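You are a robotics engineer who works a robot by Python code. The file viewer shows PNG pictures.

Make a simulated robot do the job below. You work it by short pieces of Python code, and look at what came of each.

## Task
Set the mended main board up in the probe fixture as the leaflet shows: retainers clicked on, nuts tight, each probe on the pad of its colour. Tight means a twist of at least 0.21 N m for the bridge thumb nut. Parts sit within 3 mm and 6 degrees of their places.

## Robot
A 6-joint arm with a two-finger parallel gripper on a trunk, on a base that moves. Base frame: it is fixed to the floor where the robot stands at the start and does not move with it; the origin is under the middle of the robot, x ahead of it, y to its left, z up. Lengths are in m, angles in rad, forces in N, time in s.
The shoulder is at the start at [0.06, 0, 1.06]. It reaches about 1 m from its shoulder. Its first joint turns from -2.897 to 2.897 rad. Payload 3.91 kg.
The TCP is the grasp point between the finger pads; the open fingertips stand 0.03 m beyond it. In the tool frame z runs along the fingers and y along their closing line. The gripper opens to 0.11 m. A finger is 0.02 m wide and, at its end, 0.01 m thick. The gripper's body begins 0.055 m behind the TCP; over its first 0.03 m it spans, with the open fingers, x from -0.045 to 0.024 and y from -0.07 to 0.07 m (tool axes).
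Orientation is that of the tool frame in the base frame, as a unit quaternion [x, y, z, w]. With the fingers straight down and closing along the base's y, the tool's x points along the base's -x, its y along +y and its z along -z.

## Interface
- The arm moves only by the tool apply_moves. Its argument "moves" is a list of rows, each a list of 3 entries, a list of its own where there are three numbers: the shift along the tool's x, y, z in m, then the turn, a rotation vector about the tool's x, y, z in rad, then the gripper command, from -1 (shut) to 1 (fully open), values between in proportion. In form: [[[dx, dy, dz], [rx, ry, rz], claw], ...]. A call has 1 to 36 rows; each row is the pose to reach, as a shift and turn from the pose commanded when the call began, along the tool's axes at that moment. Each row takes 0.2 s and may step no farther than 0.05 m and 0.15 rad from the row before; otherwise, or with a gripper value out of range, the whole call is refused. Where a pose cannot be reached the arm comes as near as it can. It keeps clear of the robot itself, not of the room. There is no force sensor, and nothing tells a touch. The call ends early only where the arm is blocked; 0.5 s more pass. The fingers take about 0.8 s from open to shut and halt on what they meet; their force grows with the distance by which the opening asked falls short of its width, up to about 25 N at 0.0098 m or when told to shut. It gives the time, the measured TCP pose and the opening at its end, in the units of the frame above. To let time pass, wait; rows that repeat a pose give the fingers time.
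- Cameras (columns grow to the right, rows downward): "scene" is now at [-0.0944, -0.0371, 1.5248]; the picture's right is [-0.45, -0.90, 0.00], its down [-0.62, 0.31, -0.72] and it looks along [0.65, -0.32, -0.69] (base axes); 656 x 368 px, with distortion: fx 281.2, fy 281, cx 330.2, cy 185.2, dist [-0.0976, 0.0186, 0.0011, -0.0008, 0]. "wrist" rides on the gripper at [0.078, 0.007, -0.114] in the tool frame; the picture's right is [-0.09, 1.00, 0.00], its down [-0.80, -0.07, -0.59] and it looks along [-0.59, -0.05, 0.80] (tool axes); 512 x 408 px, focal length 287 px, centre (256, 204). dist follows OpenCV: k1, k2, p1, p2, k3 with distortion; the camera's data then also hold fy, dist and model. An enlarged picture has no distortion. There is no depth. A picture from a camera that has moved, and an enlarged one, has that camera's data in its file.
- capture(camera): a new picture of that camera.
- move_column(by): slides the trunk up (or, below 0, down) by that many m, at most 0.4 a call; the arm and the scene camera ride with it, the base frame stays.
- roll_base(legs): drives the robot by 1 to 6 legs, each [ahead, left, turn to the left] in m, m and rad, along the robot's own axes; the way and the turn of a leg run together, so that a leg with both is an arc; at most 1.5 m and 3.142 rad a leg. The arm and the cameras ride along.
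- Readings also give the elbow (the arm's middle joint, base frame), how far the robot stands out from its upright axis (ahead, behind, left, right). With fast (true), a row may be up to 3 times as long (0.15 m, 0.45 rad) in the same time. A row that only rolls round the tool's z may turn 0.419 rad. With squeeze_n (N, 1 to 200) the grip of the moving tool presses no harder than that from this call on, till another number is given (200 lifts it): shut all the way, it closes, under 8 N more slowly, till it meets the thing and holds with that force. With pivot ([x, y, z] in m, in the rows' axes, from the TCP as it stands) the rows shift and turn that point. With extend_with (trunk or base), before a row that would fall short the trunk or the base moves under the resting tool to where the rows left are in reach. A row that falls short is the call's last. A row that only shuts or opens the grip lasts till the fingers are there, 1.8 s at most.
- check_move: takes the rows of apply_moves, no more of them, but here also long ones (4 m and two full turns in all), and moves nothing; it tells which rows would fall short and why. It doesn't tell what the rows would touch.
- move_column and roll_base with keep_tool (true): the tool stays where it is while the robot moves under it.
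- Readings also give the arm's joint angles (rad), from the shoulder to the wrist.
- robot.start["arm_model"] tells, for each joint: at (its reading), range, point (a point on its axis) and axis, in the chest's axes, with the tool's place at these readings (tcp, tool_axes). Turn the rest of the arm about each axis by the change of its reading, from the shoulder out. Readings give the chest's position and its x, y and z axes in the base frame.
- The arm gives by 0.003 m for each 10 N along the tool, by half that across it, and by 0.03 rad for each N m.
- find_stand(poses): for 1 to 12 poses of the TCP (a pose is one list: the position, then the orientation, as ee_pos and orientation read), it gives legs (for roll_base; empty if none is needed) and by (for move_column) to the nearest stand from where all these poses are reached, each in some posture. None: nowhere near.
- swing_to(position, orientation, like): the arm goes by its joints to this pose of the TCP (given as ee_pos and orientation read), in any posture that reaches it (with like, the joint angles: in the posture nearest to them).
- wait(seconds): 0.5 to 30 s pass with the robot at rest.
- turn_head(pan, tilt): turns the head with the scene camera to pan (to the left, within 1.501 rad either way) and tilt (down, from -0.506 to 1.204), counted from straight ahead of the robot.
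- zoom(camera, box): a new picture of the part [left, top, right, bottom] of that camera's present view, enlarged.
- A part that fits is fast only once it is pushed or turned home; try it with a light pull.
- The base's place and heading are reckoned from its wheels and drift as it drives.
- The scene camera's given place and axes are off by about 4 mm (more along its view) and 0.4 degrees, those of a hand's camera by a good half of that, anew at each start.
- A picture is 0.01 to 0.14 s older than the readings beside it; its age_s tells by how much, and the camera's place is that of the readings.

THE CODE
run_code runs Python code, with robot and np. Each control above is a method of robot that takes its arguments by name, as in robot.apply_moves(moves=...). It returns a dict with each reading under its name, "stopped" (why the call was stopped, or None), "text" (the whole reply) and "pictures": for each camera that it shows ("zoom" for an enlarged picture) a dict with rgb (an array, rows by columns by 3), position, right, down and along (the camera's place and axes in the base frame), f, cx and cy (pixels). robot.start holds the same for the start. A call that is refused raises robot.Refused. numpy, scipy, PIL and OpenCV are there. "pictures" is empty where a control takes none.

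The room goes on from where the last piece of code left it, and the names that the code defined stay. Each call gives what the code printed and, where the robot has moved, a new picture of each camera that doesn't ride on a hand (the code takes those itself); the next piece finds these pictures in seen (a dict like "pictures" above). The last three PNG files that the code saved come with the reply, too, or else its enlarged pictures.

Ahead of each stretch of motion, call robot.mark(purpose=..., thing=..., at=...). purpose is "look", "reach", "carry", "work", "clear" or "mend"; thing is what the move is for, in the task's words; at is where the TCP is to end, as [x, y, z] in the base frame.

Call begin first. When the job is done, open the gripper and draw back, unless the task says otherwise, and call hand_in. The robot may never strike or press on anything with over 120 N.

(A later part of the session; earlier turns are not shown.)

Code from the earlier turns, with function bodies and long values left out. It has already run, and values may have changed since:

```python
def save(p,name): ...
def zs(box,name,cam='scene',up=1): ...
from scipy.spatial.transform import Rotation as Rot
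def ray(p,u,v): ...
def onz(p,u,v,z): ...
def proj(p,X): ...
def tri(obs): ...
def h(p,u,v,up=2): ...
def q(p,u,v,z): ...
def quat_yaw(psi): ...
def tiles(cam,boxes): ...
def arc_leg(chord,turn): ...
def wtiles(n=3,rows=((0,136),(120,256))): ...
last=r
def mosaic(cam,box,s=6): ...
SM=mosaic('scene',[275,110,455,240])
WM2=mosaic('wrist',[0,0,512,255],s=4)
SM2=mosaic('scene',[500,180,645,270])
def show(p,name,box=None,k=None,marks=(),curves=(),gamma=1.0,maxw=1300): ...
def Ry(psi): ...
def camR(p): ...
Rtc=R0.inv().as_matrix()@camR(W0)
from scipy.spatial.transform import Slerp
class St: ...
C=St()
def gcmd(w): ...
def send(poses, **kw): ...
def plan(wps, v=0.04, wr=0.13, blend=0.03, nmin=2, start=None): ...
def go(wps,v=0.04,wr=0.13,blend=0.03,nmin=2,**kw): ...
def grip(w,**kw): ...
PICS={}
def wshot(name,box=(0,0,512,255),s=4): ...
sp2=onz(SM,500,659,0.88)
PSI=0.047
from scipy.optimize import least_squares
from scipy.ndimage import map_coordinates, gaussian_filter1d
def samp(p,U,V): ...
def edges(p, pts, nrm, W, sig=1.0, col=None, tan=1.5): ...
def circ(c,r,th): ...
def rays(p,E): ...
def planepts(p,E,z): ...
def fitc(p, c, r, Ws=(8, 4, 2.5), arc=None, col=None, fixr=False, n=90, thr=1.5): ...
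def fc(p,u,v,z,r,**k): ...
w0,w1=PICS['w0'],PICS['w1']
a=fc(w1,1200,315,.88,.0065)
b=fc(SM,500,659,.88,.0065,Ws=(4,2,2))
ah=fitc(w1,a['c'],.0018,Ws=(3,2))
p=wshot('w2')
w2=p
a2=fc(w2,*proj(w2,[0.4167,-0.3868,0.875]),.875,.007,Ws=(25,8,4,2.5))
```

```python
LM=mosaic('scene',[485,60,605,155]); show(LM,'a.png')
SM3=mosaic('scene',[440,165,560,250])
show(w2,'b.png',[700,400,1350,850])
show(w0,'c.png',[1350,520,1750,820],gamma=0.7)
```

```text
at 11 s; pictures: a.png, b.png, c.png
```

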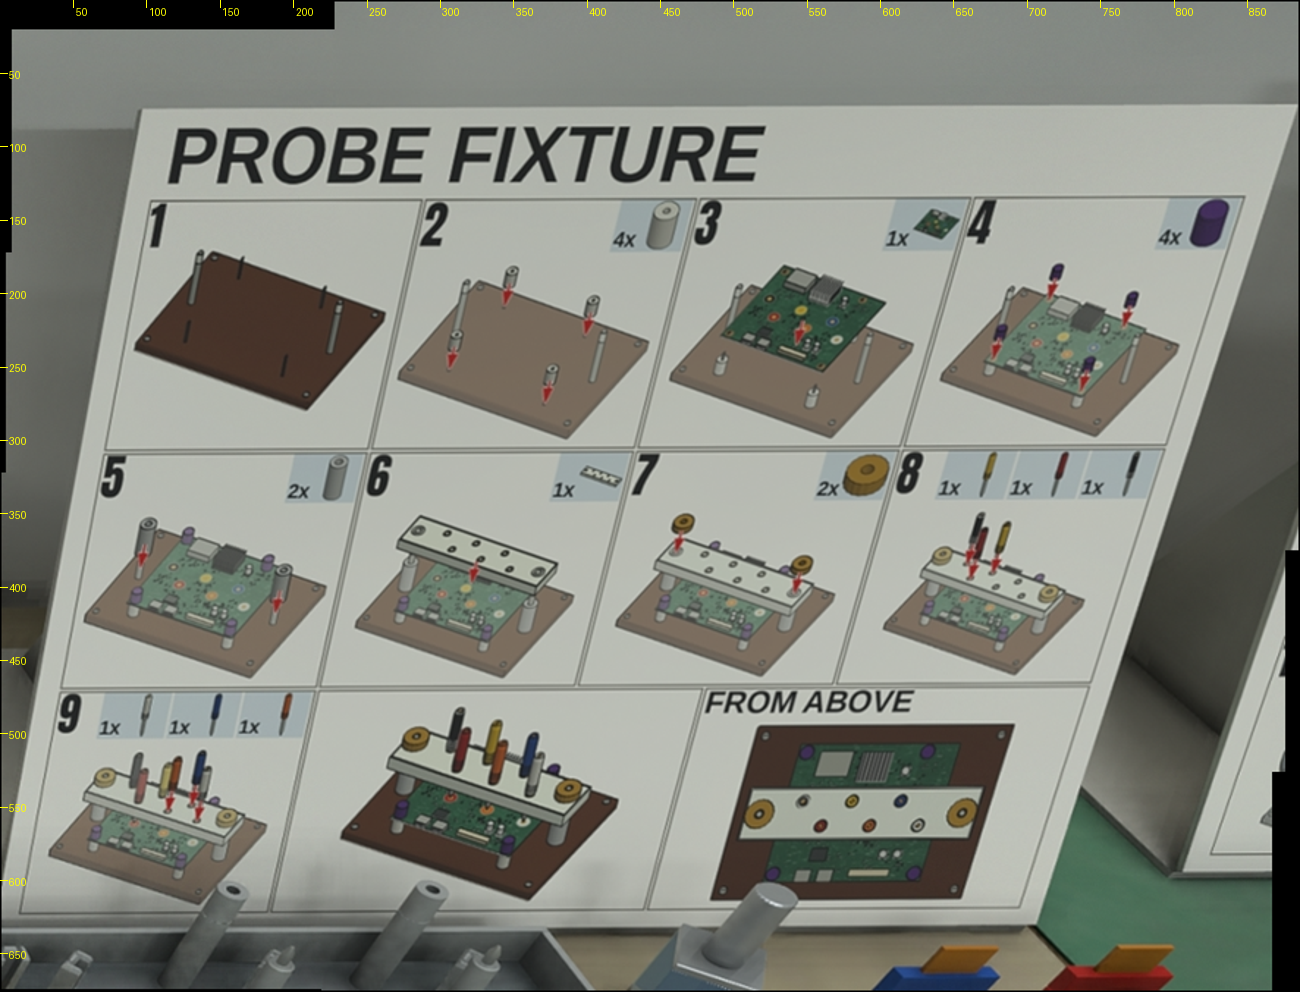

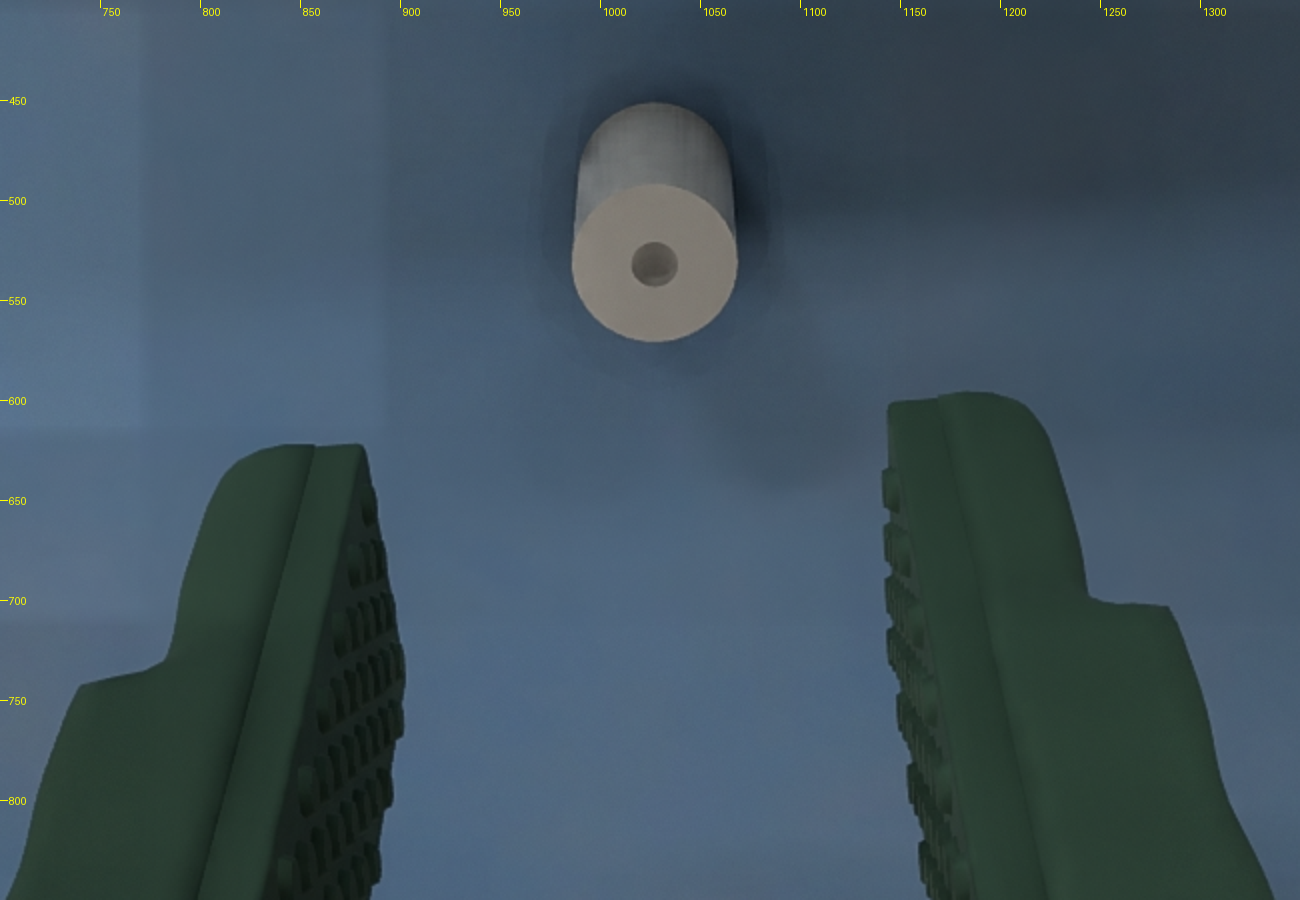

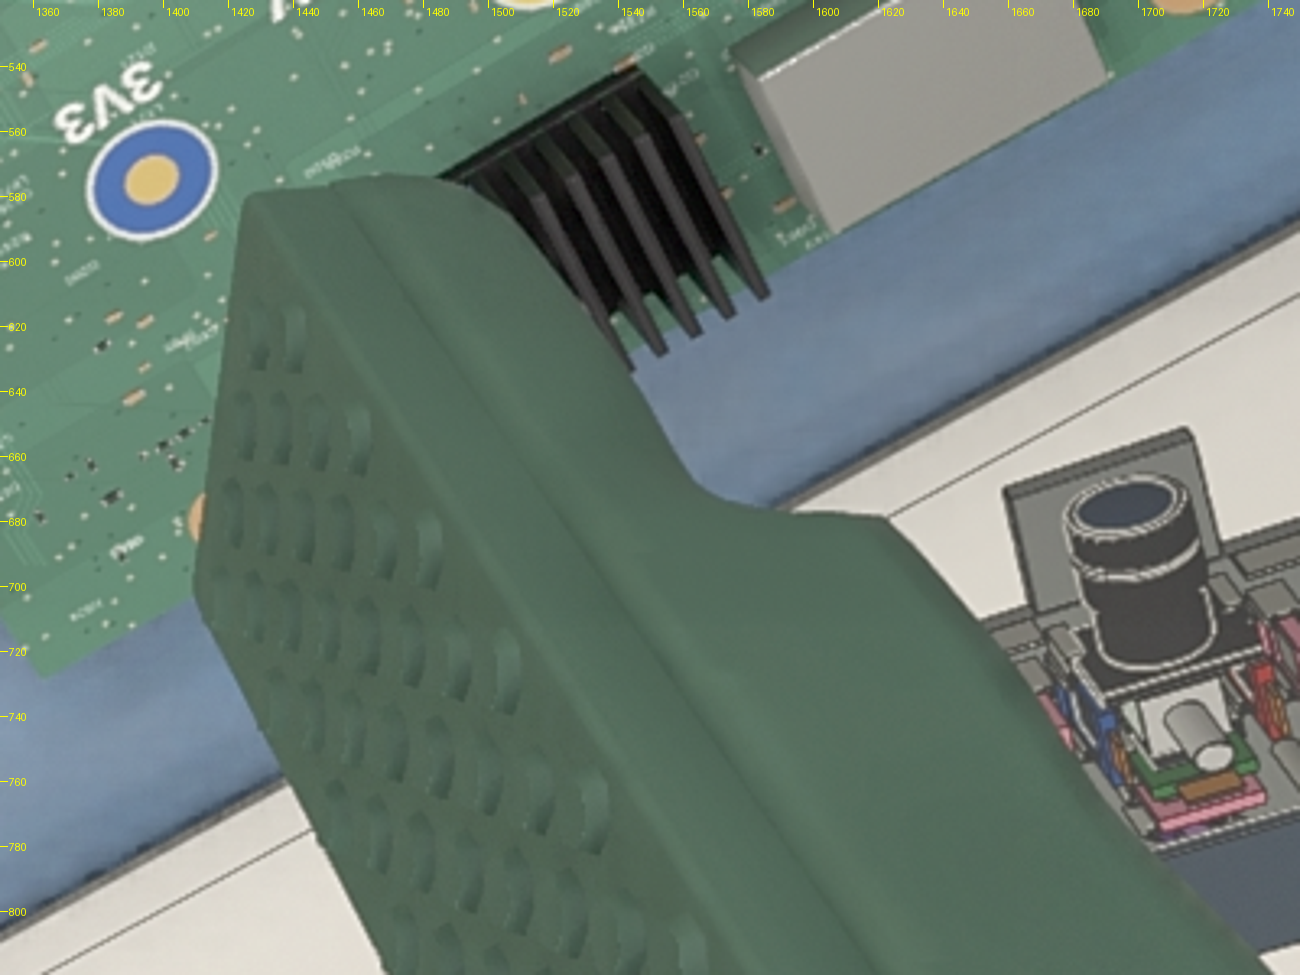

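```python
ptc=np.array([0.078,0.0065,-0.1143])
U_,_,V_=np.linalg.svd(Rtc); Rtc=U_@V_
def toolray(p,u,v):
    d=Rtc@np.array([(u-p['cx'])/p['f'],(v-p['cy'])/p['f'],1]); return ptc,d/np.linalg.norm(d)
def tri_rays(rs):
    A=np.zeros((3,3));b=np.zeros(3)
    for o,d in rs: M=np.eye(3)-np.outer(d,d);A+=M;b+=M@o
    X=np.linalg.solve(A,b); return X,[np.linalg.norm((np.eye(3)-np.outer(d,d))@(X-o)) for o,d in rs]
for nm,u0,u2,sg in [('R',(1425,579),(1143,601),1),('L',(614,644),(882,622),-1)]:
    o0,d0=toolray(w0,*u0);o2,d2=toolray(w2,*u2)
    print(nm,tri_rays([(o0-[0,sg*0.055,0],d0),(o2-[0,sg*0.017,0],d2)]))
for u in [(1409,702),(651,757)]:
    o,d=toolray(w0,*u); print(o+d*(0.03-o[2])/d[2])

# ---- bundle adjustment ----
VAR={}; PRI={}; OBS=[]   # VAR name->value ; PRI name->(mean,sigma)
def var(n,v,pri=None):
    if n not in VAR: VAR[n]=float(v)
    if pri is not None: PRI[n]=pri
    return n
def point(n,X,z=None,xy=None):
    xy=xy or n
    return (var(xy+'.x',X[0]),var(xy+'.y',X[1]),var(z or n+'.z',X[2]))
def val(P): return np.array([VAR[k] for k in P])
def xy(n): return np.array([VAR[n+'.x'],VAR[n+'.y']])
for i in range(6):
    var('wm%d'%i,0,(0,0.0015 if i<3 else 0.003)); var('sm%d'%i,0,(0,0.004 if i<3 else 0.005))
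def regpic(p,name):
    p['name']=name; PICS[name]=p
    if 'raw' not in p:
        U,_,V=np.linalg.svd(camR(p)); p['raw']=(p['position'].copy(),U@V)
    for i in range(6): var('%s#%d'%(name,i),0,(0,0.0004 if i<3 else 0.001))
def pvars(p):
    m='wm' if p['cam']=='wrist' else 'sm'
    return ['%s%d'%(m,i) for i in range(6)]+['%s#%d'%(p['name'],i) for i in range(6)]
def pose_from(p,v):
    o,R=p['raw']; dR=Rot.from_rotvec(v[9:12]).as_matrix()
    lever=R@(Rtc.T@ptc) if p['cam']=='wrist' else np.zeros(3)   # reading noise acts at the TCP
    return o+R@v[0:3]+v[6:9]+dR@lever-lever, dR@R@Rot.from_rotvec(v[3:6]).as_matrix()
def refresh(p):
    o,R=pose_from(p,np.array([VAR[k] for k in pvars(p)]))
    p['position']=o;p['right'],p['down'],p['along']=R[:,0],R[:,1],R[:,2]
def addc(p,P,rv,fit,sig=0.15,arc=None):
    th=np.linspace(0,2*np.pi,6,endpoint=False) if arc is None else np.concatenate([np.radians(np.linspace(a,b,5)) for a,b in arc])
    var(rv,fit['r']); OBS.append(dict(t='c',pic=p['name'],v=list(P)+[rv],uv=proj(p,circ(fit['c'],fit['r'],th)),sig=sig))
def addp(p,P,uv,sig=0.7): OBS.append(dict(t='p',pic=p['name'],v=list(P),uv=np.array(uv,float).reshape(1,2),sig=sig))
def ores(ob,p,o,R,v):
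    uv=ob['uv']; d=np.c_[(uv[:,0]-p['cx'])/p['f'],(uv[:,1]-p['cy'])/p['f'],np.ones(len(uv))]
    if ob['t']=='p':
        c=R.T@(v[:3]-o); return (c[:2]/c[2]-d[0,:2])*p['f']/ob['sig']
    d=d@R.T
    if ob['t']=='c':
        Q=o[:2]+d[:,:2]*((v[2]-o[2])/d[:,2])[:,None]
        return (np.linalg.norm(Q-v[:2],axis=1)-v[3])/(np.linalg.norm(v[:3]-o)/p['f'])/ob['sig']
    if ob['t']=='s':  # silhouette of an upright cylinder: v = x,y,r ; ob['sg'] side
        n=np.stack([-d[:,1],d[:,0]],1); n/=np.linalg.norm(n,axis=1)[:,None]
        t=((v[:2]-o[:2])@d[:,:2].T)/(d[:,:2]**2).sum(1)
        return (n@(v[:2]-o[:2])-ob['sg']*v[2])/(np.abs(t)/p['f'])/ob['sig']
COV={}
def ba(pics=None,free=None,verbose=True,iters=6):
    obs=[o for o in OBS if pics is None or o['pic'] in pics]
    pn=sorted({o['pic'] for o in obs})
    names=sorted({k for o in obs for k in o['v']}|{k for n in pn for k in pvars(PICS[n])})
    if free is not None: names=[k for k in names if free(k)]
    ix={k:i for i,k in enumerate(names)}; N=len(names)
    for it in range(iters):
        H=np.zeros((N,N)); g=np.zeros(N); rep=[]
        for n in pn:
            p=PICS[n]; pv=pvars(p); v0=np.array([VAR[k] for k in pv]); base=pose_from(p,v0)
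            fr=[i for i,k in enumerate(pv) if k in ix]; pert=[pose_from(p,v0+1e-6*np.eye(12)[i]) for i in fr]
            for ob in obs:
                if ob['pic']!=n: continue
                v=np.array([VAR[k] for k in ob['v']]); r0=ores(ob,p,*base,v)
                fo=[i for i,k in enumerate(ob['v']) if k in ix]
                J=[(ores(ob,p,*pp,v)-r0)/1e-6 for pp in pert]+[(ores(ob,p,*base,v+1e-6*np.eye(len(v))[i])-r0)/1e-6 for i in fo]
                rms=np.sqrt((r0**2).mean()); rep.append((rms,n,ob['v'][0],ob['t']))
                if not J: continue
                J=np.array(J).T; idx=np.array([ix[pv[i]] for i in fr]+[ix[ob['v'][i]] for i in fo])
                w=1.0 if (rms<2 or it<2) else 2/rms
                H[np.ix_(idx,idx)]+=w*J.T@J; g[idx]+=w*J.T@r0
        for k,i in ix.items():
            if k in PRI: m,s=PRI[k]; H[i,i]+=1/s**2; g[i]+=(VAR[k]-m)/s**2
            else: H[i,i]+=1/0.05**2
        dx=-np.linalg.solve(H,g)
        for k,i in ix.items(): VAR[k]+=dx[i]
    COV['C']=np.linalg.inv(H); COV['ix']=ix
    for n in pn: refresh(PICS[n])
    rep.sort(reverse=True)
    if verbose: print('rms',np.sqrt(np.mean([r[0]**2 for r in rep])).round(2),'worst',[(round(r[0],1),)+r[1:] for r in rep[:5]])
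def sd(k): return float(np.sqrt(COV['C'][COV['ix'][k],COV['ix'][k]])) if k in COV['ix'] else 0
def pr(*ks):
    print('  '.join('%s=%.2f(%.2f)'%(k,VAR[k]*1e3,sd(k)*1e3) for k in ks))
for p,n in [(w0,'w0'),(w1,'w1'),(w2,'w2'),(SM,'s0'),(SM2,'s1'),(SM3,'s2')]: regpic(p,n)
show(SM3,'a.png')
```

```text
R (array([ 0.0073, -0.0003,  0.0292]), [np.float64(5.2283589989621544e-05), np.float64(5.2283589989635916e-05)])
L (array([ 0.0071, -0.0024,  0.0296]), [np.float64(2.346453982431866e-05), np.float64(2.3464539824334435e-05)])
[-0.0126  0.055   0.03  ]
[-0.0122 -0.0577  0.03  ]
at 11 s; pictures: a.png
```

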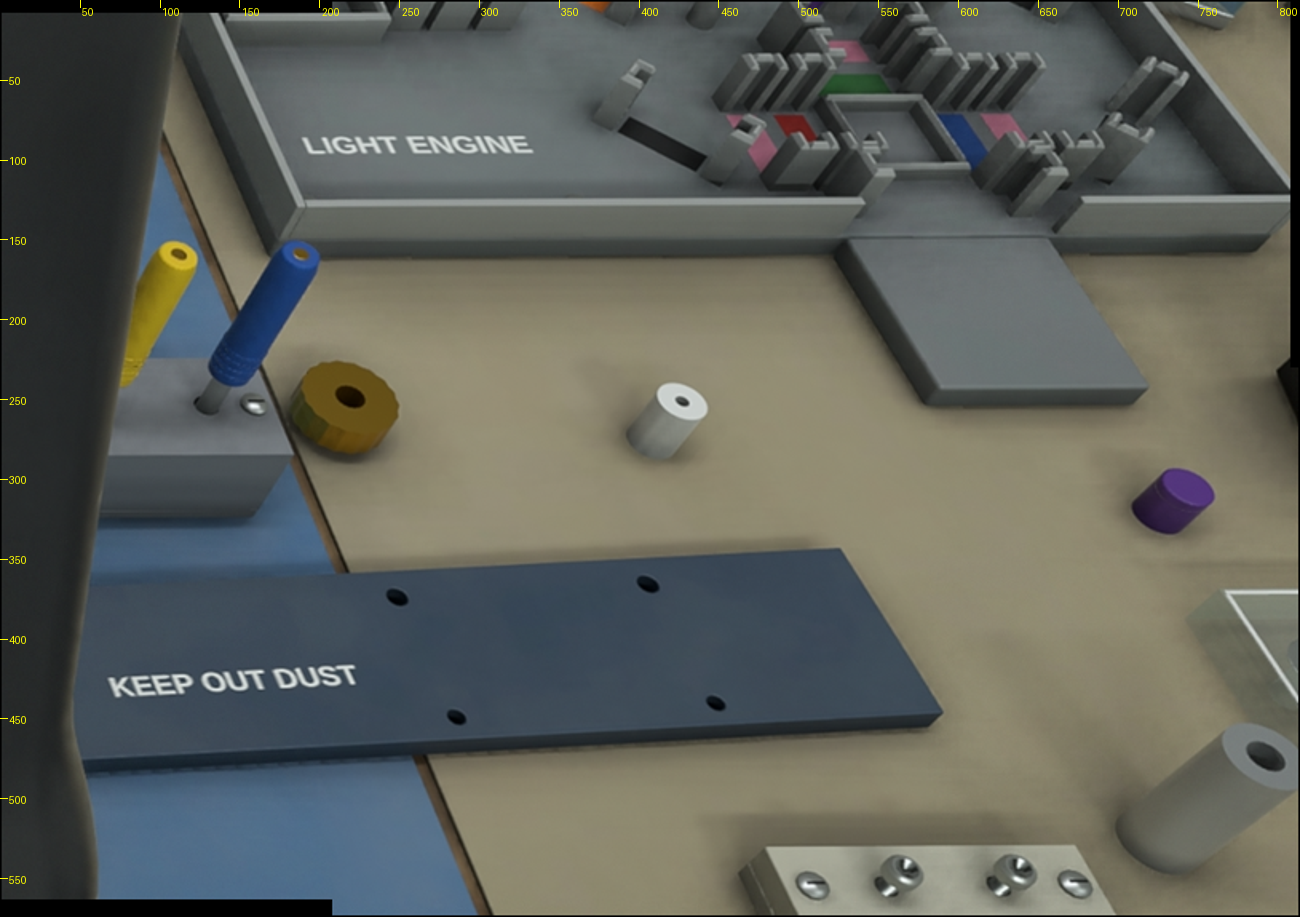

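```python
TP=dict(cam='wrist',f=w0['f'],cx=w0['cx'],cy=w0['cy'],position=ptc.copy(),right=Rtc[:,0],down=Rtc[:,1],along=Rtc[:,2]); regpic(TP,'tool')
for i in range(6): PRI['tool#%d'%i]=(0,1e-6)
print(w0['cx'],w0['cy'],w2['cx'],w2['cy'])
for nm,uv,X in [('a',(1425,579),(0.0098,0.056,0.03)),('b',(614,644),(0.0098,-0.056,0.03)),('c',(1409,702),(-0.0098,0.056,0.03)),('d',(651,757),(-0.0098,-0.056,0.03)),('e',(1143,601),(0.0098,0.018,0.03)),('f',(882,622),(0.0098,-0.018,0.03))]:
    P=point('fing'+nm,X)
    for k,x in zip(P,X): PRI[k]=(x,0.0005)
    addp(TP,P,uv,1.5)
def C_(p,n,u,v,z,r,zv=None,rv=None,Ws=(4,2,2),xyn=None,**k):
    f=fc(p,u,v,z,r,Ws=Ws,**k)
    if f['res']>0.35: print('poor',p['name'],n,round(f['res'],2),f['r'])
    addc(p,point(n,f['c'],zv,xyn),rv or n+'.r',f,sig=max(0.15,f['res']),arc=k.get('arc')); return f
zb=.865
for n,r_,a0,a1,s0 in [('bFR',.005,(1223,481),(354,809),None),('bFL',.005,(1603,225),None,(770,441)),('bBL',.005,(1718,511),None,(734,286)),
    ('pWhite',.0076,(1310,562),(435,909),(996,375)),('pBlue',.0076,(1396,575),(520,953),(941,343)),('pOrange',.0076,(1427,489),(560,902),(907,375)),
    ('pRed',.0076,(1555,409),None,(818,376)),('pBlack',.0076,(1646,424),None,(766,344)),('pYellow',.0076,(1516,503),None,(853,343)),('bBR',.005,None,None,(942,285))]:
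    for p,uv in [(w0,a0),(w1,a1),(SM,s0)]:
        if uv: C_(p,n,*uv,zb,r_,zv='board0.z',rv='ring.r' if n[0]=='b' else 'pad.r',col=(-1,0,0),Ws=(3,2,1.5))
zt=.871
for n,L in [('sp2',[(w1,1199,314),(w2,1027,531),(SM,500,659)]),('sp3',[(w1,620,228),(w2,113,411)]),('sp4',[(w0,724,546),(SM3,427,251)]),('sp1',[(SM,124,217)])]:
    for p,u,v in L: C_(p,n,u,v,zt,.007,zv='spTop.z',rv='sp.r',Ws=(5,3,2))
for n,L in [('sl2',[(w0,223,396),(SM2,403,391)]),('sl1',[(SM,83,641)])]:
    for p,u,v in L: C_(p,n,u,v,.9,.01,zv='slTop.z',rv='sl.r',Ws=(5,3,2))
for n,L in [('nut2',[(w0,936,399),(SM3,219,248)]),('nut1',[(SM,264,86)])]:
    for p,u,v in L: C_(p,n,u,v,.865,.0045,zv='nutTop.z',rv='nuthole.r',Ws=(4,2,2))
for n,a0,s1 in [('gBlack',(257,649),(512,311)),('gRed',(168,638),(599,356)),('gYellow',(192,710),(617,310)),('gOrange',(106,700),(706,355)),('gBlue',(131,767),(722,309)),('gWhite',(48,758),(814,354))]:
    for p,uv in [(w0,a0),(SM2,s1)]: C_(p,n,*uv,.868,.005,zv='br0.z',rv='bush.r',Ws=(3,2,1.5),col=(0,0.3,1))
for n,L in [('prBlue',[(w0,1034,325),(SM3,187,159)]),('prYellow',[(w0,1141,241),(w1,90,671),(SM3,111,159)]),('prBlack',[(w0,1257,150),(w1,228,661)]),('prWhite',[(w0,1384,51),(w1,368,651),(SM,961,481)]),('prRed',[(w1,654,629),(SM,807,483)])]:
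    for p,u,v in L: C_(p,n,u,v,.95,.0025,zv=n+'.z',rv=n+'.r',Ws=(3,2,1.5))
ba()
pr('board0.z','spTop.z','slTop.z','nutTop.z','br0.z','sp.r','sl.r','pad.r','ring.r','bush.r','nuthole.r')
pr(*['wm%d'%i for i in range(6)]);pr(*['sm%d'%i for i in range(6)])
pr('sp2.x','sp2.y','prBlue.z','prYellow.z','prBlack.z','prWhite.z','prRed.z')
```

```text
1023.5 815.5 1023.5 815.5
rms 1.12 worst [(np.float64(3.3), 's0', 'pBlack.x', 'c'), (np.float64(3.1), 'w1', 'prYellow.x', 'c'), (np.float64(2.7), 'w1', 'prWhite.x', 'c'), (np.float64(2.7), 's0', 'pBlue.x', 'c'), (np.float64(2.3), 'w0', 'prWhite.x', 'c')]
board0.z=865.61(0.95)  spTop.z=869.52(0.92)  slTop.z=895.59(1.14)  nutTop.z=863.76(0.93)  br0.z=865.58(1.25)  sp.r=7.01(0.01)  sl.r=9.98(0.03)  pad.r=7.65(0.02)  ring.r=5.06(0.01)  bush.r=5.26(0.02)  nuthole.r=4.19(0.02)
wm0=1.61(0.27)  wm1=-2.38(0.29)  wm2=-0.52(0.68)  wm3=0.26(1.01)  wm4=-2.71(1.11)  wm5=-2.52(1.25)
sm0=3.30(0.87)  sm1=-0.36(0.73)  sm2=1.79(1.07)  sm3=-3.18(0.97)  sm4=2.27(1.22)  sm5=2.99(1.24)
sp2.x=415.85(0.52)  sp2.y=-385.03(0.37)  prBlue.z=949.73(0.83)  prYellow.z=949.84(0.83)  prBlack.z=949.66(0.83)  prWhite.z=949.80(0.83)  prRed.z=949.48(0.84)
at 11 s; pictures: none, as the robot has not moved
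```

```python
def facing(p,c,half=75):
    a=np.degrees(np.arctan2(*(p['position'][:2]-np.array(c[:2]))[::-1])); return [(a-half,a+half)]
def fitz(p,c,r,Ws=(8,4,2),half=70,col=None,arc=None):
    c=np.array(c,float); arc=arc or facing(p,c,half); th=np.concatenate([np.radians(np.linspace(a,b,40)) for a,b in arc])
    for W in Ws:
        P=proj(p,circ(c,r,th)); t=proj(p,circ(c,r,th+1e-3))-P; t/=np.linalg.norm(t,axis=1)[:,None]
        N=np.stack([t[:,1],-t[:,0]],1); N*=np.sign(((P-proj(p,c))*N).sum(1))[:,None]
        E,g=edges(p,P,N,W,col=col); E=E[g>0.8]; px=np.linalg.norm(c-p['position'])/p['f']
        s=least_squares(lambda x:(np.linalg.norm(planepts(p,E,x[0])[:,:2]-c[:2],axis=1)-r)/px,[c[2]],loss='cauchy',f_scale=max(.5,W/4),x_scale=1e-3); c[2]=s.x[0]
    return dict(c=c,r=r,res=float(np.median(np.abs(s.fun))),E=E,arc=arc)
for p,n,r_ in [(w2,'sp2',.007),(w2,'sp3',.007),(w1,'sp2',.007),(SM,'sp2',.007),(SM,'sp1',.007),(SM3,'sp4',.007),(SM,'sl1',.01),(w0,'sl2',.01),(SM2,'sl2',.01)]:
    f=fitz(p,[*xy(n),0.8515],r_,col=(-1,-1,-1)); print(p['name'],n,f['c'],round(f['res'],2))
```

```text
w2 sp2 [ 0.4159 -0.385   0.8495] 0.08
w2 sp3 [ 0.3902 -0.5298  0.8517] 0.63
w1 sp2 [ 0.4159 -0.385   0.8497] 0.14
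s0 sp2 [ 0.4159 -0.385   0.8498] 0.16
s0 sp1 [ 0.7196 -0.1734  0.8498] 0.19
s2 sp4 [ 0.4836 -0.8345  0.8536] 0.68
s0 sl1 [ 0.4007 -0.1959  0.8538] 0.76
w0 sl2 [ 0.3502 -0.9216  0.8544] 0.65
s1 sl2 [ 0.3502 -0.9216  0.8546] 0.55
at 11 s; pictures: none, as the robot has not moved
```

```python
VAR['table.z']=TZ=0.8495
def mount():
    v=np.array([VAR['wm%d'%i] for i in range(6)]); return ptc+Rtc@v[:3], Rtc@Rot.from_rotvec(v[3:]).as_matrix()
def toolpose(p):
    mo,mR=mount(); R=camR(p)@mR.T; return p['position']-R@mo, Rot.from_matrix(R)
def tip(p):
    o,R=toolpose(p); return o+R.apply([0,0,0.03])
def offs(p):
    o,R=toolpose(p); cp,cR=p['cmd']
    return tip(p)-(cp+cR.apply([0,0,.03])), (R*cR.inv()).as_rotvec()
for p in (w0,w1,w2): print(p['name'],[np.round(x*1e3,1) for x in offs(p)],np.round((toolpose(p)[0]-p['ee'])*1e3,1))
o,_=offs(w2)
tgt=np.r_[xy('sp2'),TZ+0.009+0.03]-o
go([(tgt,Ry(PSI),0.03)],v=0.025)
grip(0.0,squeeze_n=15)
p=wshot('w3',box=(170,100,340,235),s=6); regpic(p,'w3'); refresh(p); show(p,'a.png')
```

```text
w0 [array([-0.3, -0. , -0.3]), array([0.4, 2.6, 0.8])] [-0.4 -0.1 -0.7]
w1 [array([-2.4, -0.1,  1.8]), array([-5.6, -0.3,  0.6])] [-0.1 -0.4 -1.1]
w2 [array([1.2, 0.6, 1. ]), array([-0.6,  1.7,  0.8])] [ 2.4 -0.2  0.6]
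t 12.6 rows 4 cmd [ 0.4146 -0.3856  0.8875] err mm [-0.1  0.3 12.8] mrad [-2.  4.  1.] w 0.0306 chest z 1.0601 stopped stopped in row 4: the arm was blocked; the commanded pose is now the measured one
time: 12.6
ee_pos: [0.4145, -0.3853, 0.9003]
orientation: [-0.024, 1.0, -0.001, -0.002]
gripper_width: 0.0306
joint angles: [-0.86, 0.59, 0.0, 2.054, -0.002, 0.501, 0.307]
elbow: [0.2718, -0.3714, 1.4449]
joints allow a turn about the tool's z of: [2.618, -3.316]
trunk travel left (down, up): [-0.475, 0.065]
robot x, y, heading: [0.0324, -0.4107, -0.508]
stands out: [0.372, 0.28, 0.308, 0.28]
chest position: [0.0357, -0.4088, 1.0601]
chest axes: [[0.8741, -0.4858, -0.0004], [0.4858, 0.8741, -0.0009], [0.0008, 0.0006, 1.0]]
head pan, tilt: [0.548, 0.85]
stopped in row 4: the arm was blocked; the commanded pose is now the measured one
Traceback (most recent call last):
  File "code22", line 14, in <module>
    go([(tgt,Ry(PSI),0.03)],v=0.025)
    ~~^^^^^^^^^^^^^^^^^^^^^^^^^^^^^^
  File "code15", line 34, in go
    def go(wps,v=0.04,wr=0.13,blend=0.03,nmin=2,**kw): return send(plan(wps,v,wr,blend,nmin),**kw)
                                                              ~~~~^^^^^^^^^^^^^^^^^^^^^^^^^^^^^^^^
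  File "code15", line 17, in send
    if res['stopped']: print(res['text']); raise RuntimeError('stopped')
                                           ^^^^^^^^^^^^^^^^^^^^^^^^^^^^^
RuntimeError: stopped
at 13 s; pictures: scene
```

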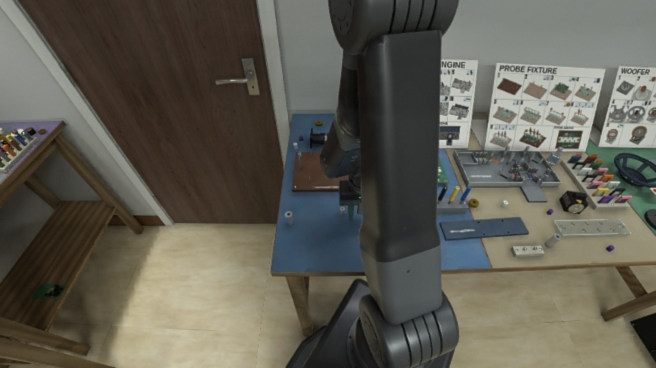

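```python
C.p=np.array(C.last['ee_pos']); C.R=Rot.from_quat(C.last['orientation'])
p=wshot('w3'); regpic(p,'w3'); refresh(p); show(p,'a.png',marks=[proj(p,[*xy('sp2'),VAR['spTop.z']])])
zs([300,130,480,300],'b.png',up=2)
zs([300,220,480,368],'c.png',up=2)
for l in C.log: print(l[3]['joint angles'],l[3]['elbow'],l[3]['stands out'])
```

```text
2.11 times; it has an f, cx and cy of its own (373, 656, 3)
2.32 times; it has an f, cx and cy of its own (373, 656, 3)
[-0.728, 0.197, 0.0, 1.868, -0.005, 1.079, 0.175] [0.1197, -0.4273, 1.4904] [0.4, 0.28, 0.28, 0.28]
[-0.855, 0.478, 0.0, 2.021, 0.0, 0.642, 0.3] [0.2317, -0.3861, 1.4623] [0.376, 0.28, 0.31, 0.28]
[-0.86, 0.59, 0.0, 2.054, -0.002, 0.501, 0.307] [0.2718, -0.3714, 1.4449] [0.372, 0.28, 0.308, 0.28]
at 13 s; pictures: a.png, b.png, c.png
```

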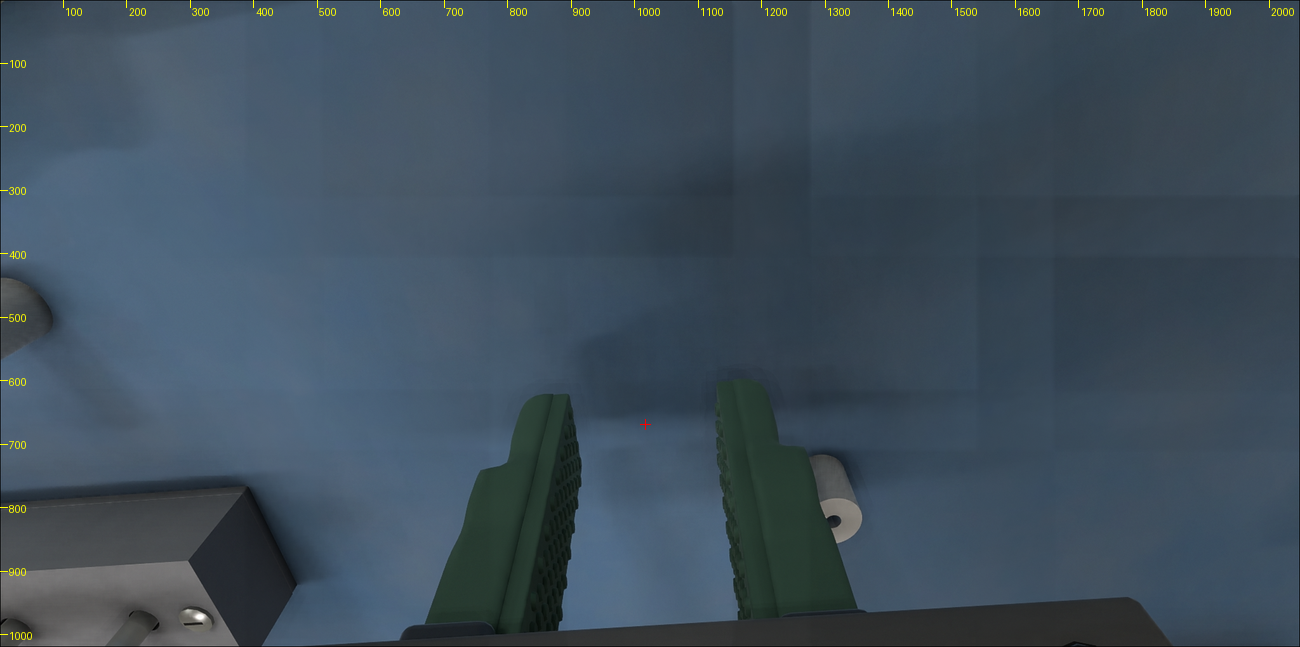

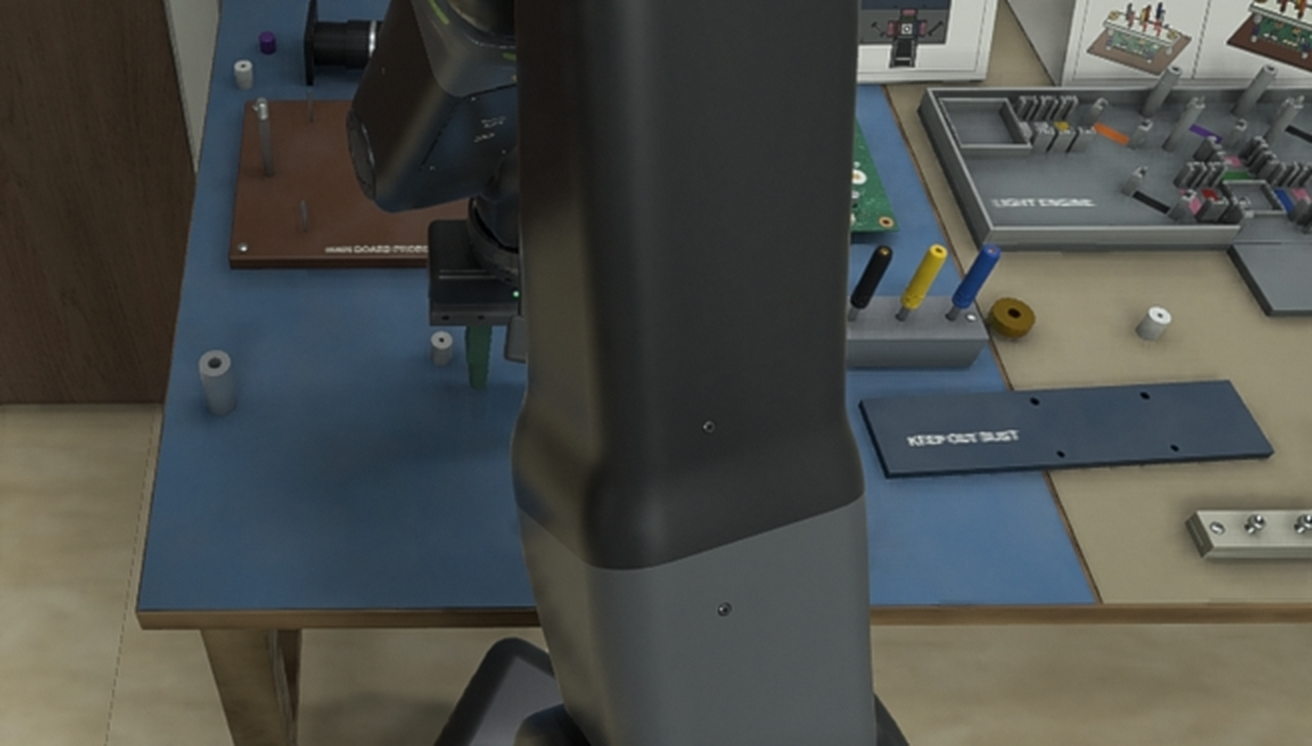

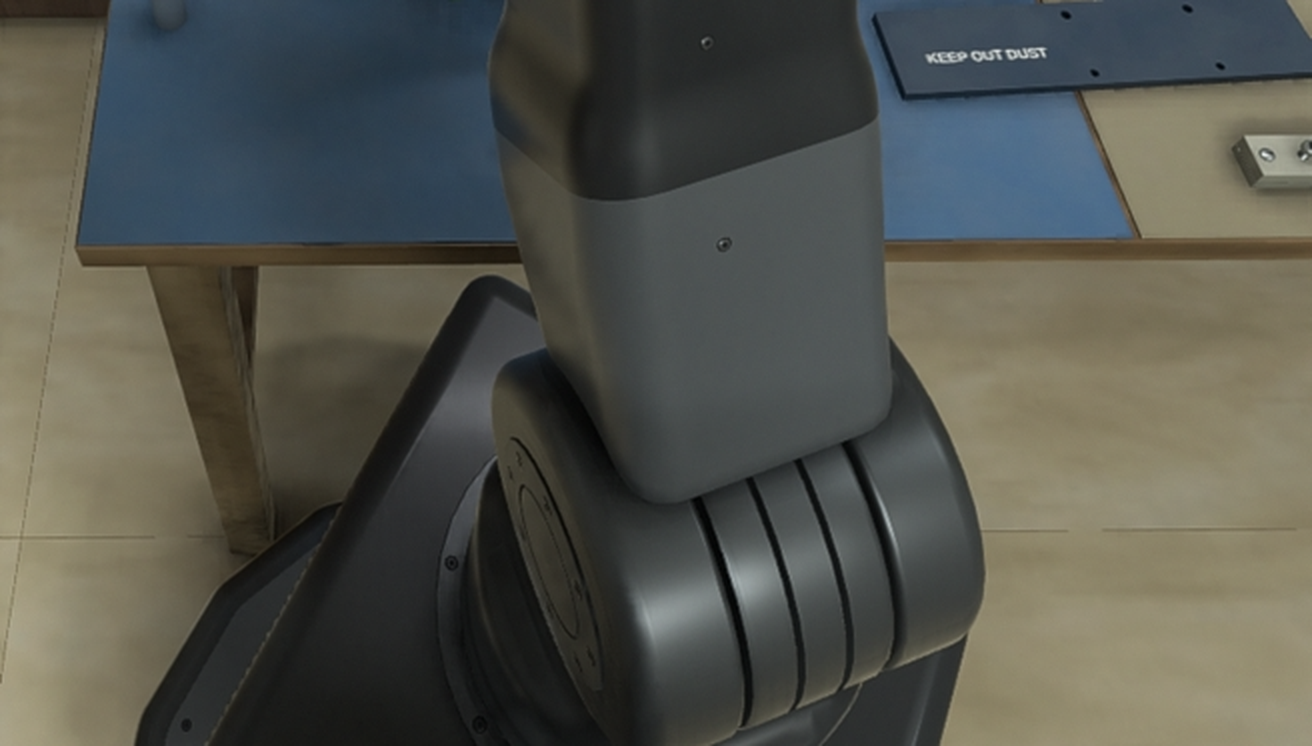

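```python
w3=p
SM4=mosaic('scene',[275,110,375,240]); regpic(SM4,'s3'); refresh(SM4)
show(SM4,'a.png',marks=[tuple(proj(SM4,[*xy(n),VAR[z]]))+(n,) for n,z in [('sp2','spTop.z'),('sp1','spTop.z'),('sl1','slTop.z'),('nut1','nutTop.z')]])
show(w3,'b.png',[800,520,1450,950],gamma=0.8)
print(onz(w3,1313,821,VAR['spTop.z']), tip(w3))
print(robot.check_move(moves=[[[0,0,0.012],[0,0,0],gcmd(0.03)]])['text'])
```

```text
[ 0.4445 -0.34    0.8695] [ 0.4161 -0.385   0.8703]
every row is in reach
at 13 s; pictures: scene, a.png, b.png
```

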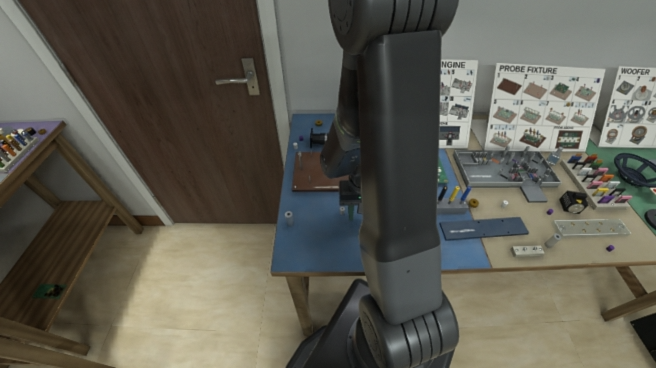

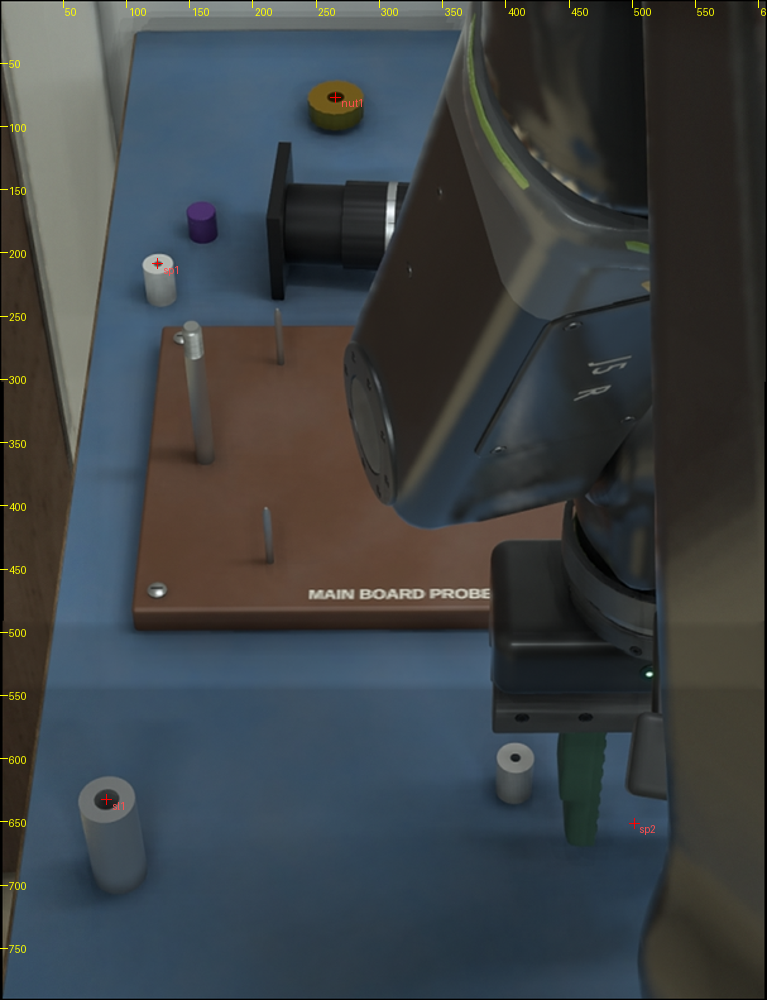

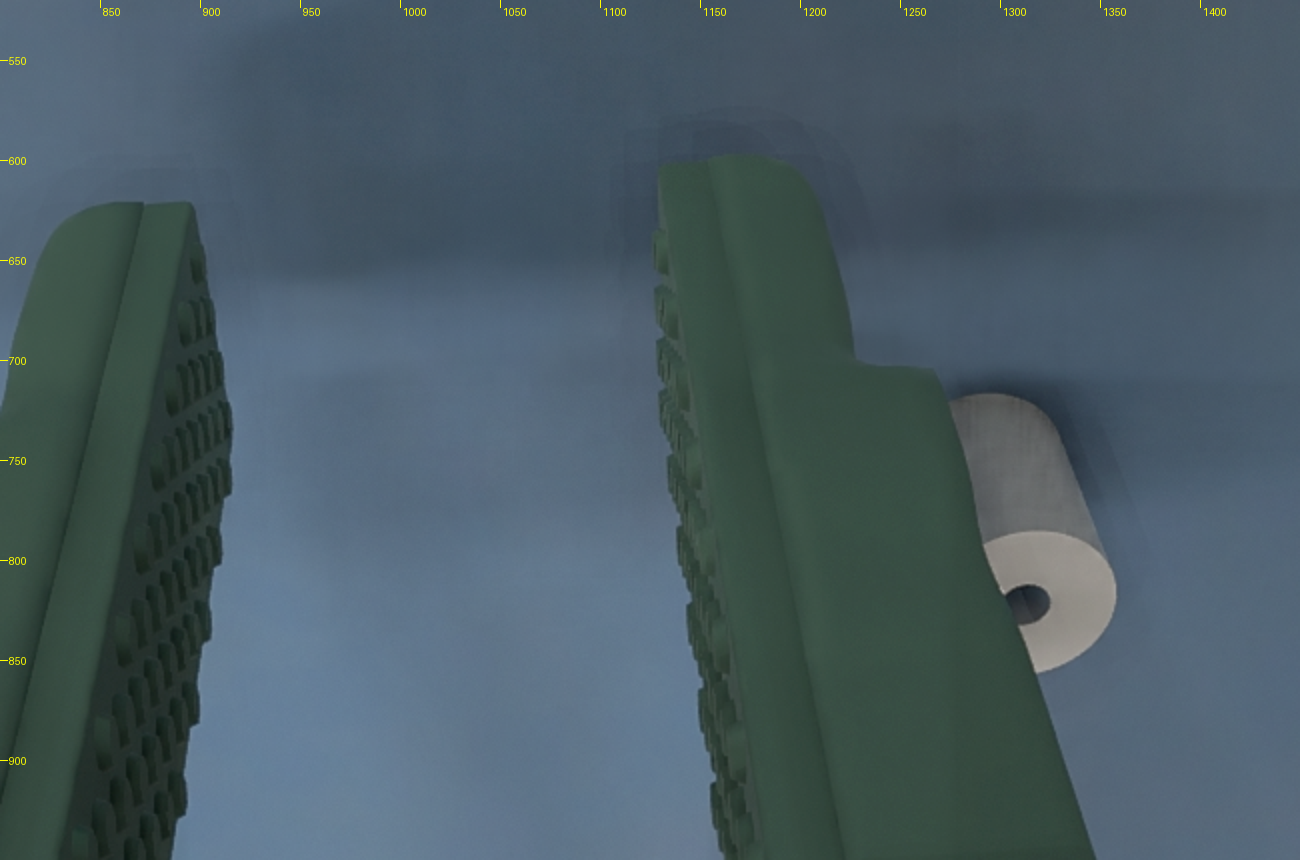

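```python
f=fc(w3,1313,821,VAR['spTop.z'],.007,arc=[(-20,200)],Ws=(4,2,2),fixr=True); print(f['c'],f['res'])
f2=fc(SM4,407,600,VAR['spTop.z'],.007,Ws=(4,2,2)); print(f2['c'],f2['res'])
s2=f['c'][:2]
robot.mark(purpose='mend',thing='spacer',at=[float(s2[0]),float(s2[1]),0.8885])
ps=plan([(C.p+[0,0,0.022],Ry(PSI),0.04),([s2[0]-0.001,s2[1]-0.0005,0.921],Ry(PSI),0.04)],v=0.025,blend=0.012)
send([(a_,b_,0.04) for a_,b_,_ in ps])
p=wshot('w4',box=(128,60,384,255),s=4); regpic(p,'w4'); refresh(p); show(p,'a.png',marks=[proj(p,[*s2,VAR['spTop.z']])])
print(offs(p),tip(p))
```

```text
[ 0.4447 -0.3401  0.8695] 0.10632071792609614
[ 0.4439 -0.3411  0.8695] 0.027006410786327397
t 13.8 rows 5 cmd [ 0.4437 -0.3406  0.921 ] err mm [ 1.4  0.9 -0.1] mrad [-4.  6.  1.] w 0.0404 chest z 1.0593 stopped None
(array([ 0.0014,  0.0017, -0.0021]), array([-0.0051,  0.0031,  0.0021])) [ 0.4451 -0.3389  0.8889]
at 14 s; pictures: scene, a.png
```

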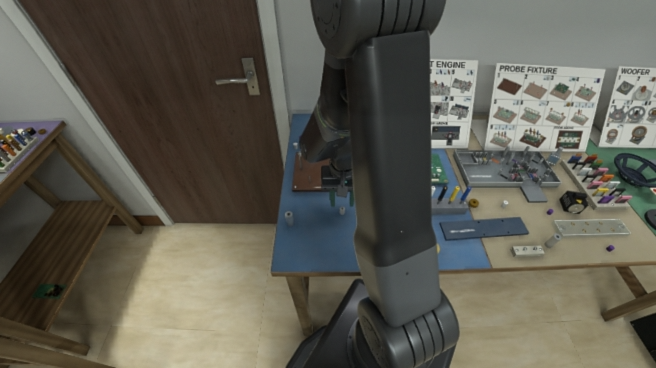

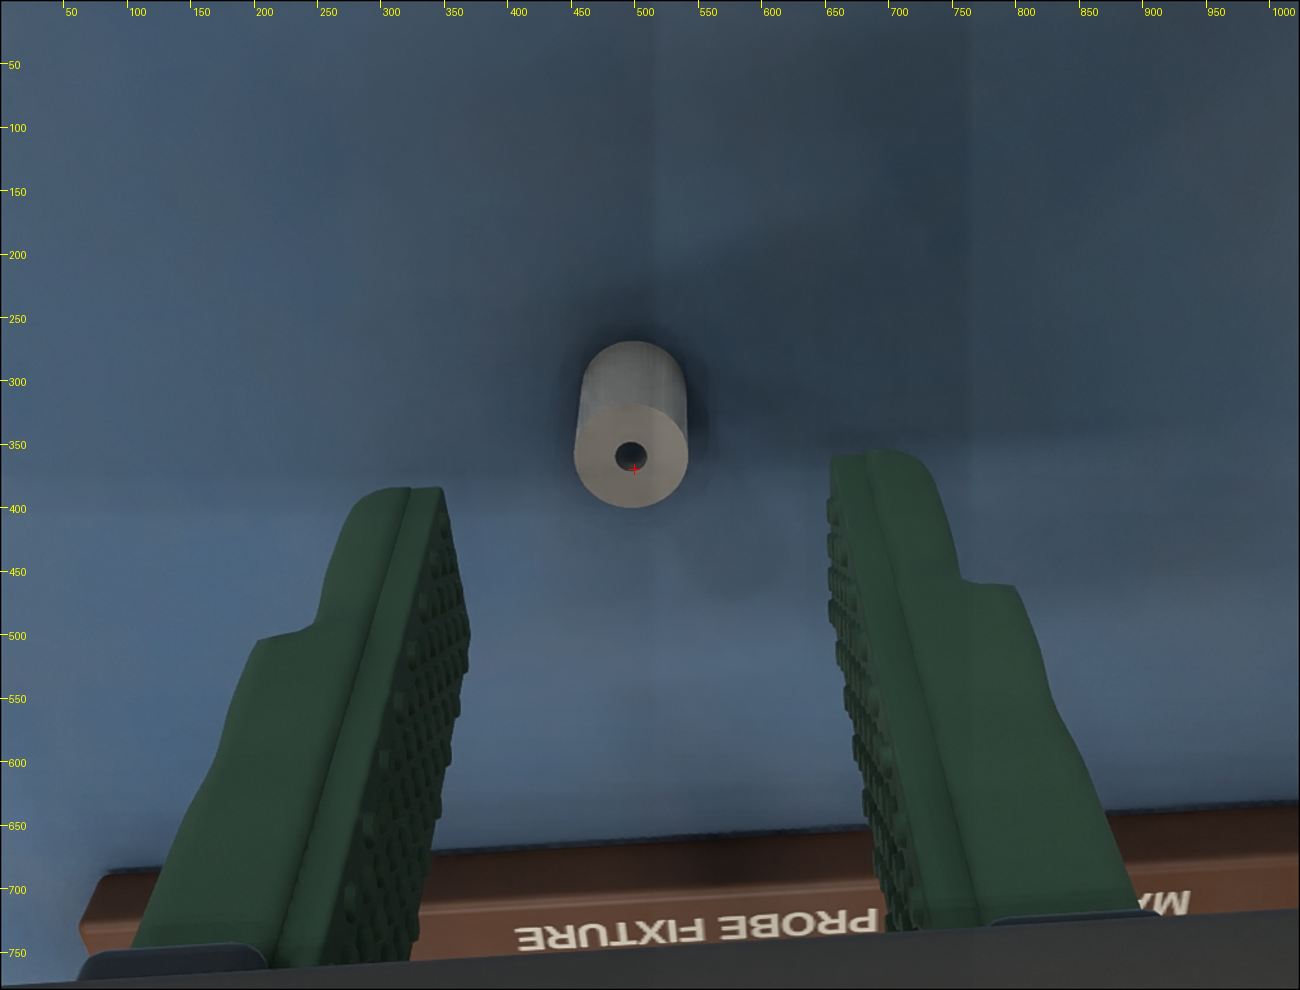

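```python
def scaled(p,f,r): return p['position']+(f['c']-p['position'])*r/f['r']
def steady(ps,w): return [(a_,b_,w) for a_,b_,_ in ps]
w4=PICS['w4']
f=fc(w4,497,360,.8695,.007,Ws=(6,3,2)); c=scaled(w4,f,.007); print(c,f['res'],c-tip(w4))
d=c+[0,0,-0.011]-tip(w4)
send(steady(plan([(C.p+d,Ry(PSI),0.04)],v=0.012),0.04))
grip(0.0,squeeze_n=15)
p=wshot('w5',box=(170,110,340,245),s=6); regpic(p,'w5'); refresh(p); show(p,'a.png')
```

```text
[ 0.4436 -0.3405  0.8681] 0.07434636281113202 [-0.0015 -0.0016 -0.0208]
t 14.9 rows 4 cmd [ 0.4422 -0.3422  0.8892] err mm [ 1.   1.2 -1.5] mrad [-2.  6.  1.] w 0.0404 chest z 1.0593 stopped None
t 16.6 rows 1 cmd [ 0.4422 -0.3422  0.8892] err mm [ 0.5  0.7 -1.3] mrad [-0.  2.  1.] w 0.0128 chest z 1.0593 stopped None
at 17 s; pictures: scene, a.png
```

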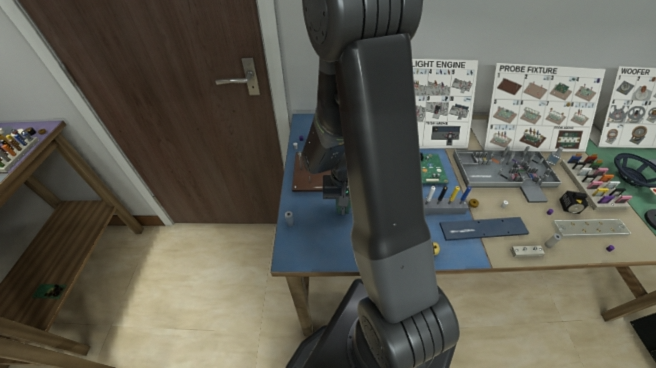

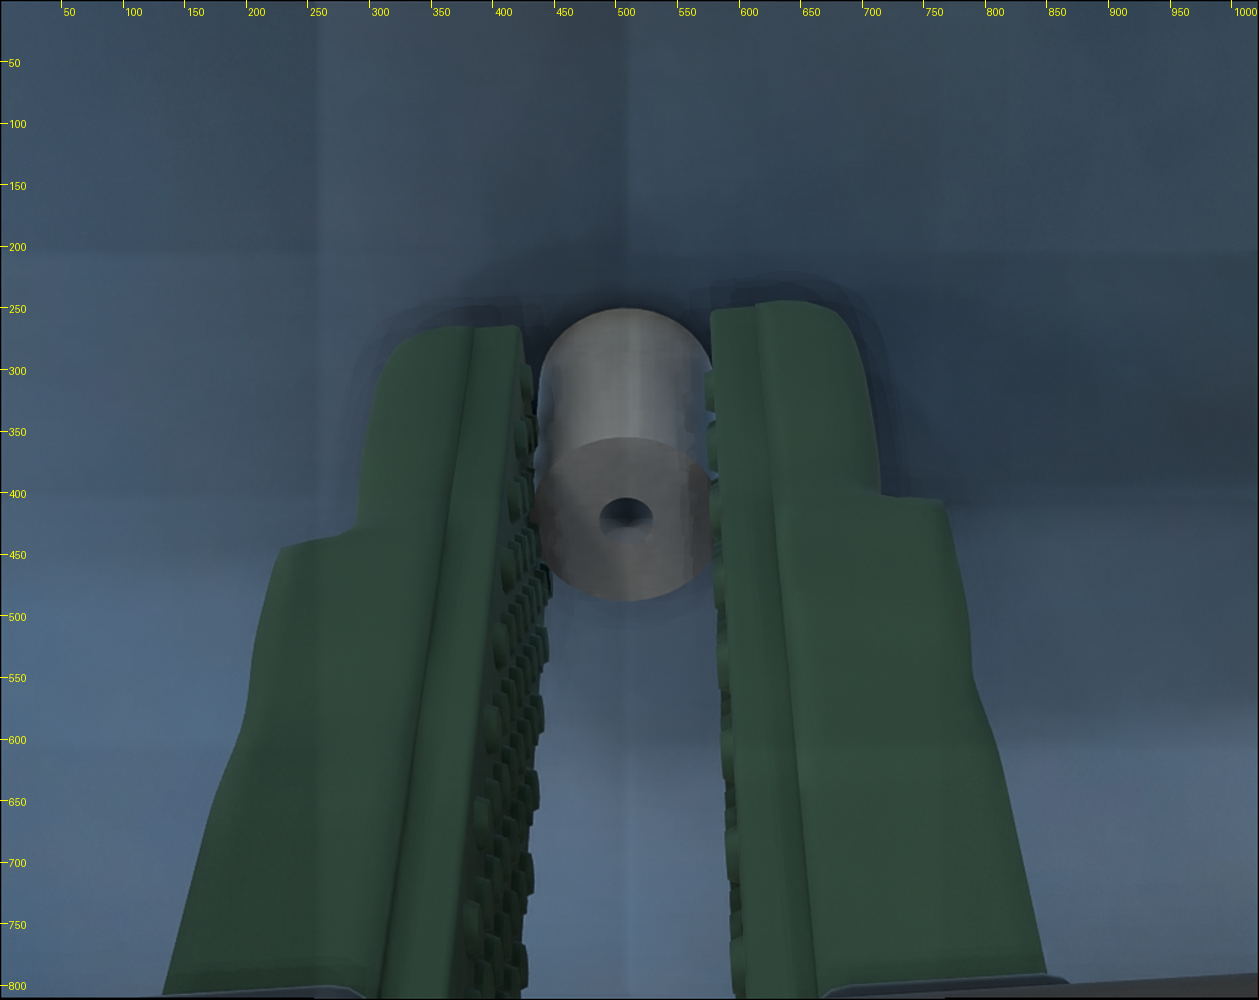

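```python
for k in list(PRI):
    if '#' in k and not k.startswith('tool'): PRI[k]=(0,0.0006 if int(k[-1])<3 else 0.0015)
def regpic(p,name):
    p['name']=name; PICS[name]=p
    if 'raw' not in p:
        U,_,V=np.linalg.svd(camR(p)); p['raw']=(p['position'].copy(),U@V)
    for i in range(6): var('%s#%d'%(name,i),0,(0,0.0006 if i<3 else 0.0015))
    refresh(p)
def wshot(name,box=(0,0,512,255),s=4):
    p=mosaic('wrist',box,s); p.update(cmd=(C.p.copy(),C.R),ee=np.array(C.last['ee_pos']),quat=np.array(C.last['orientation']),w=C.last['gripper_width'])
    regpic(p,name); return p
def sshot(name,box):
    p=mosaic('scene',box); regpic(p,name); return p
ba(); pr('spTop.z','board0.z')
show(SM,'a.png',[100,240,600,510],gamma=0.8)
show(w1,'b.png',[1000,600,1850,1000],gamma=0.8)
```

```text
rms 1.11 worst [(np.float64(3.3), 's0', 'pBlack.x', 'c'), (np.float64(2.8), 'w1', 'prYellow.x', 'c'), (np.float64(2.7), 'w0', 'prWhite.x', 'c'), (np.float64(2.7), 's0', 'pBlue.x', 'c'), (np.float64(2.4), 'w0', 'prYellow.x', 'c')]
spTop.z=869.51(1.09)  board0.z=865.61(1.12)
at 17 s; pictures: a.png, b.png
```

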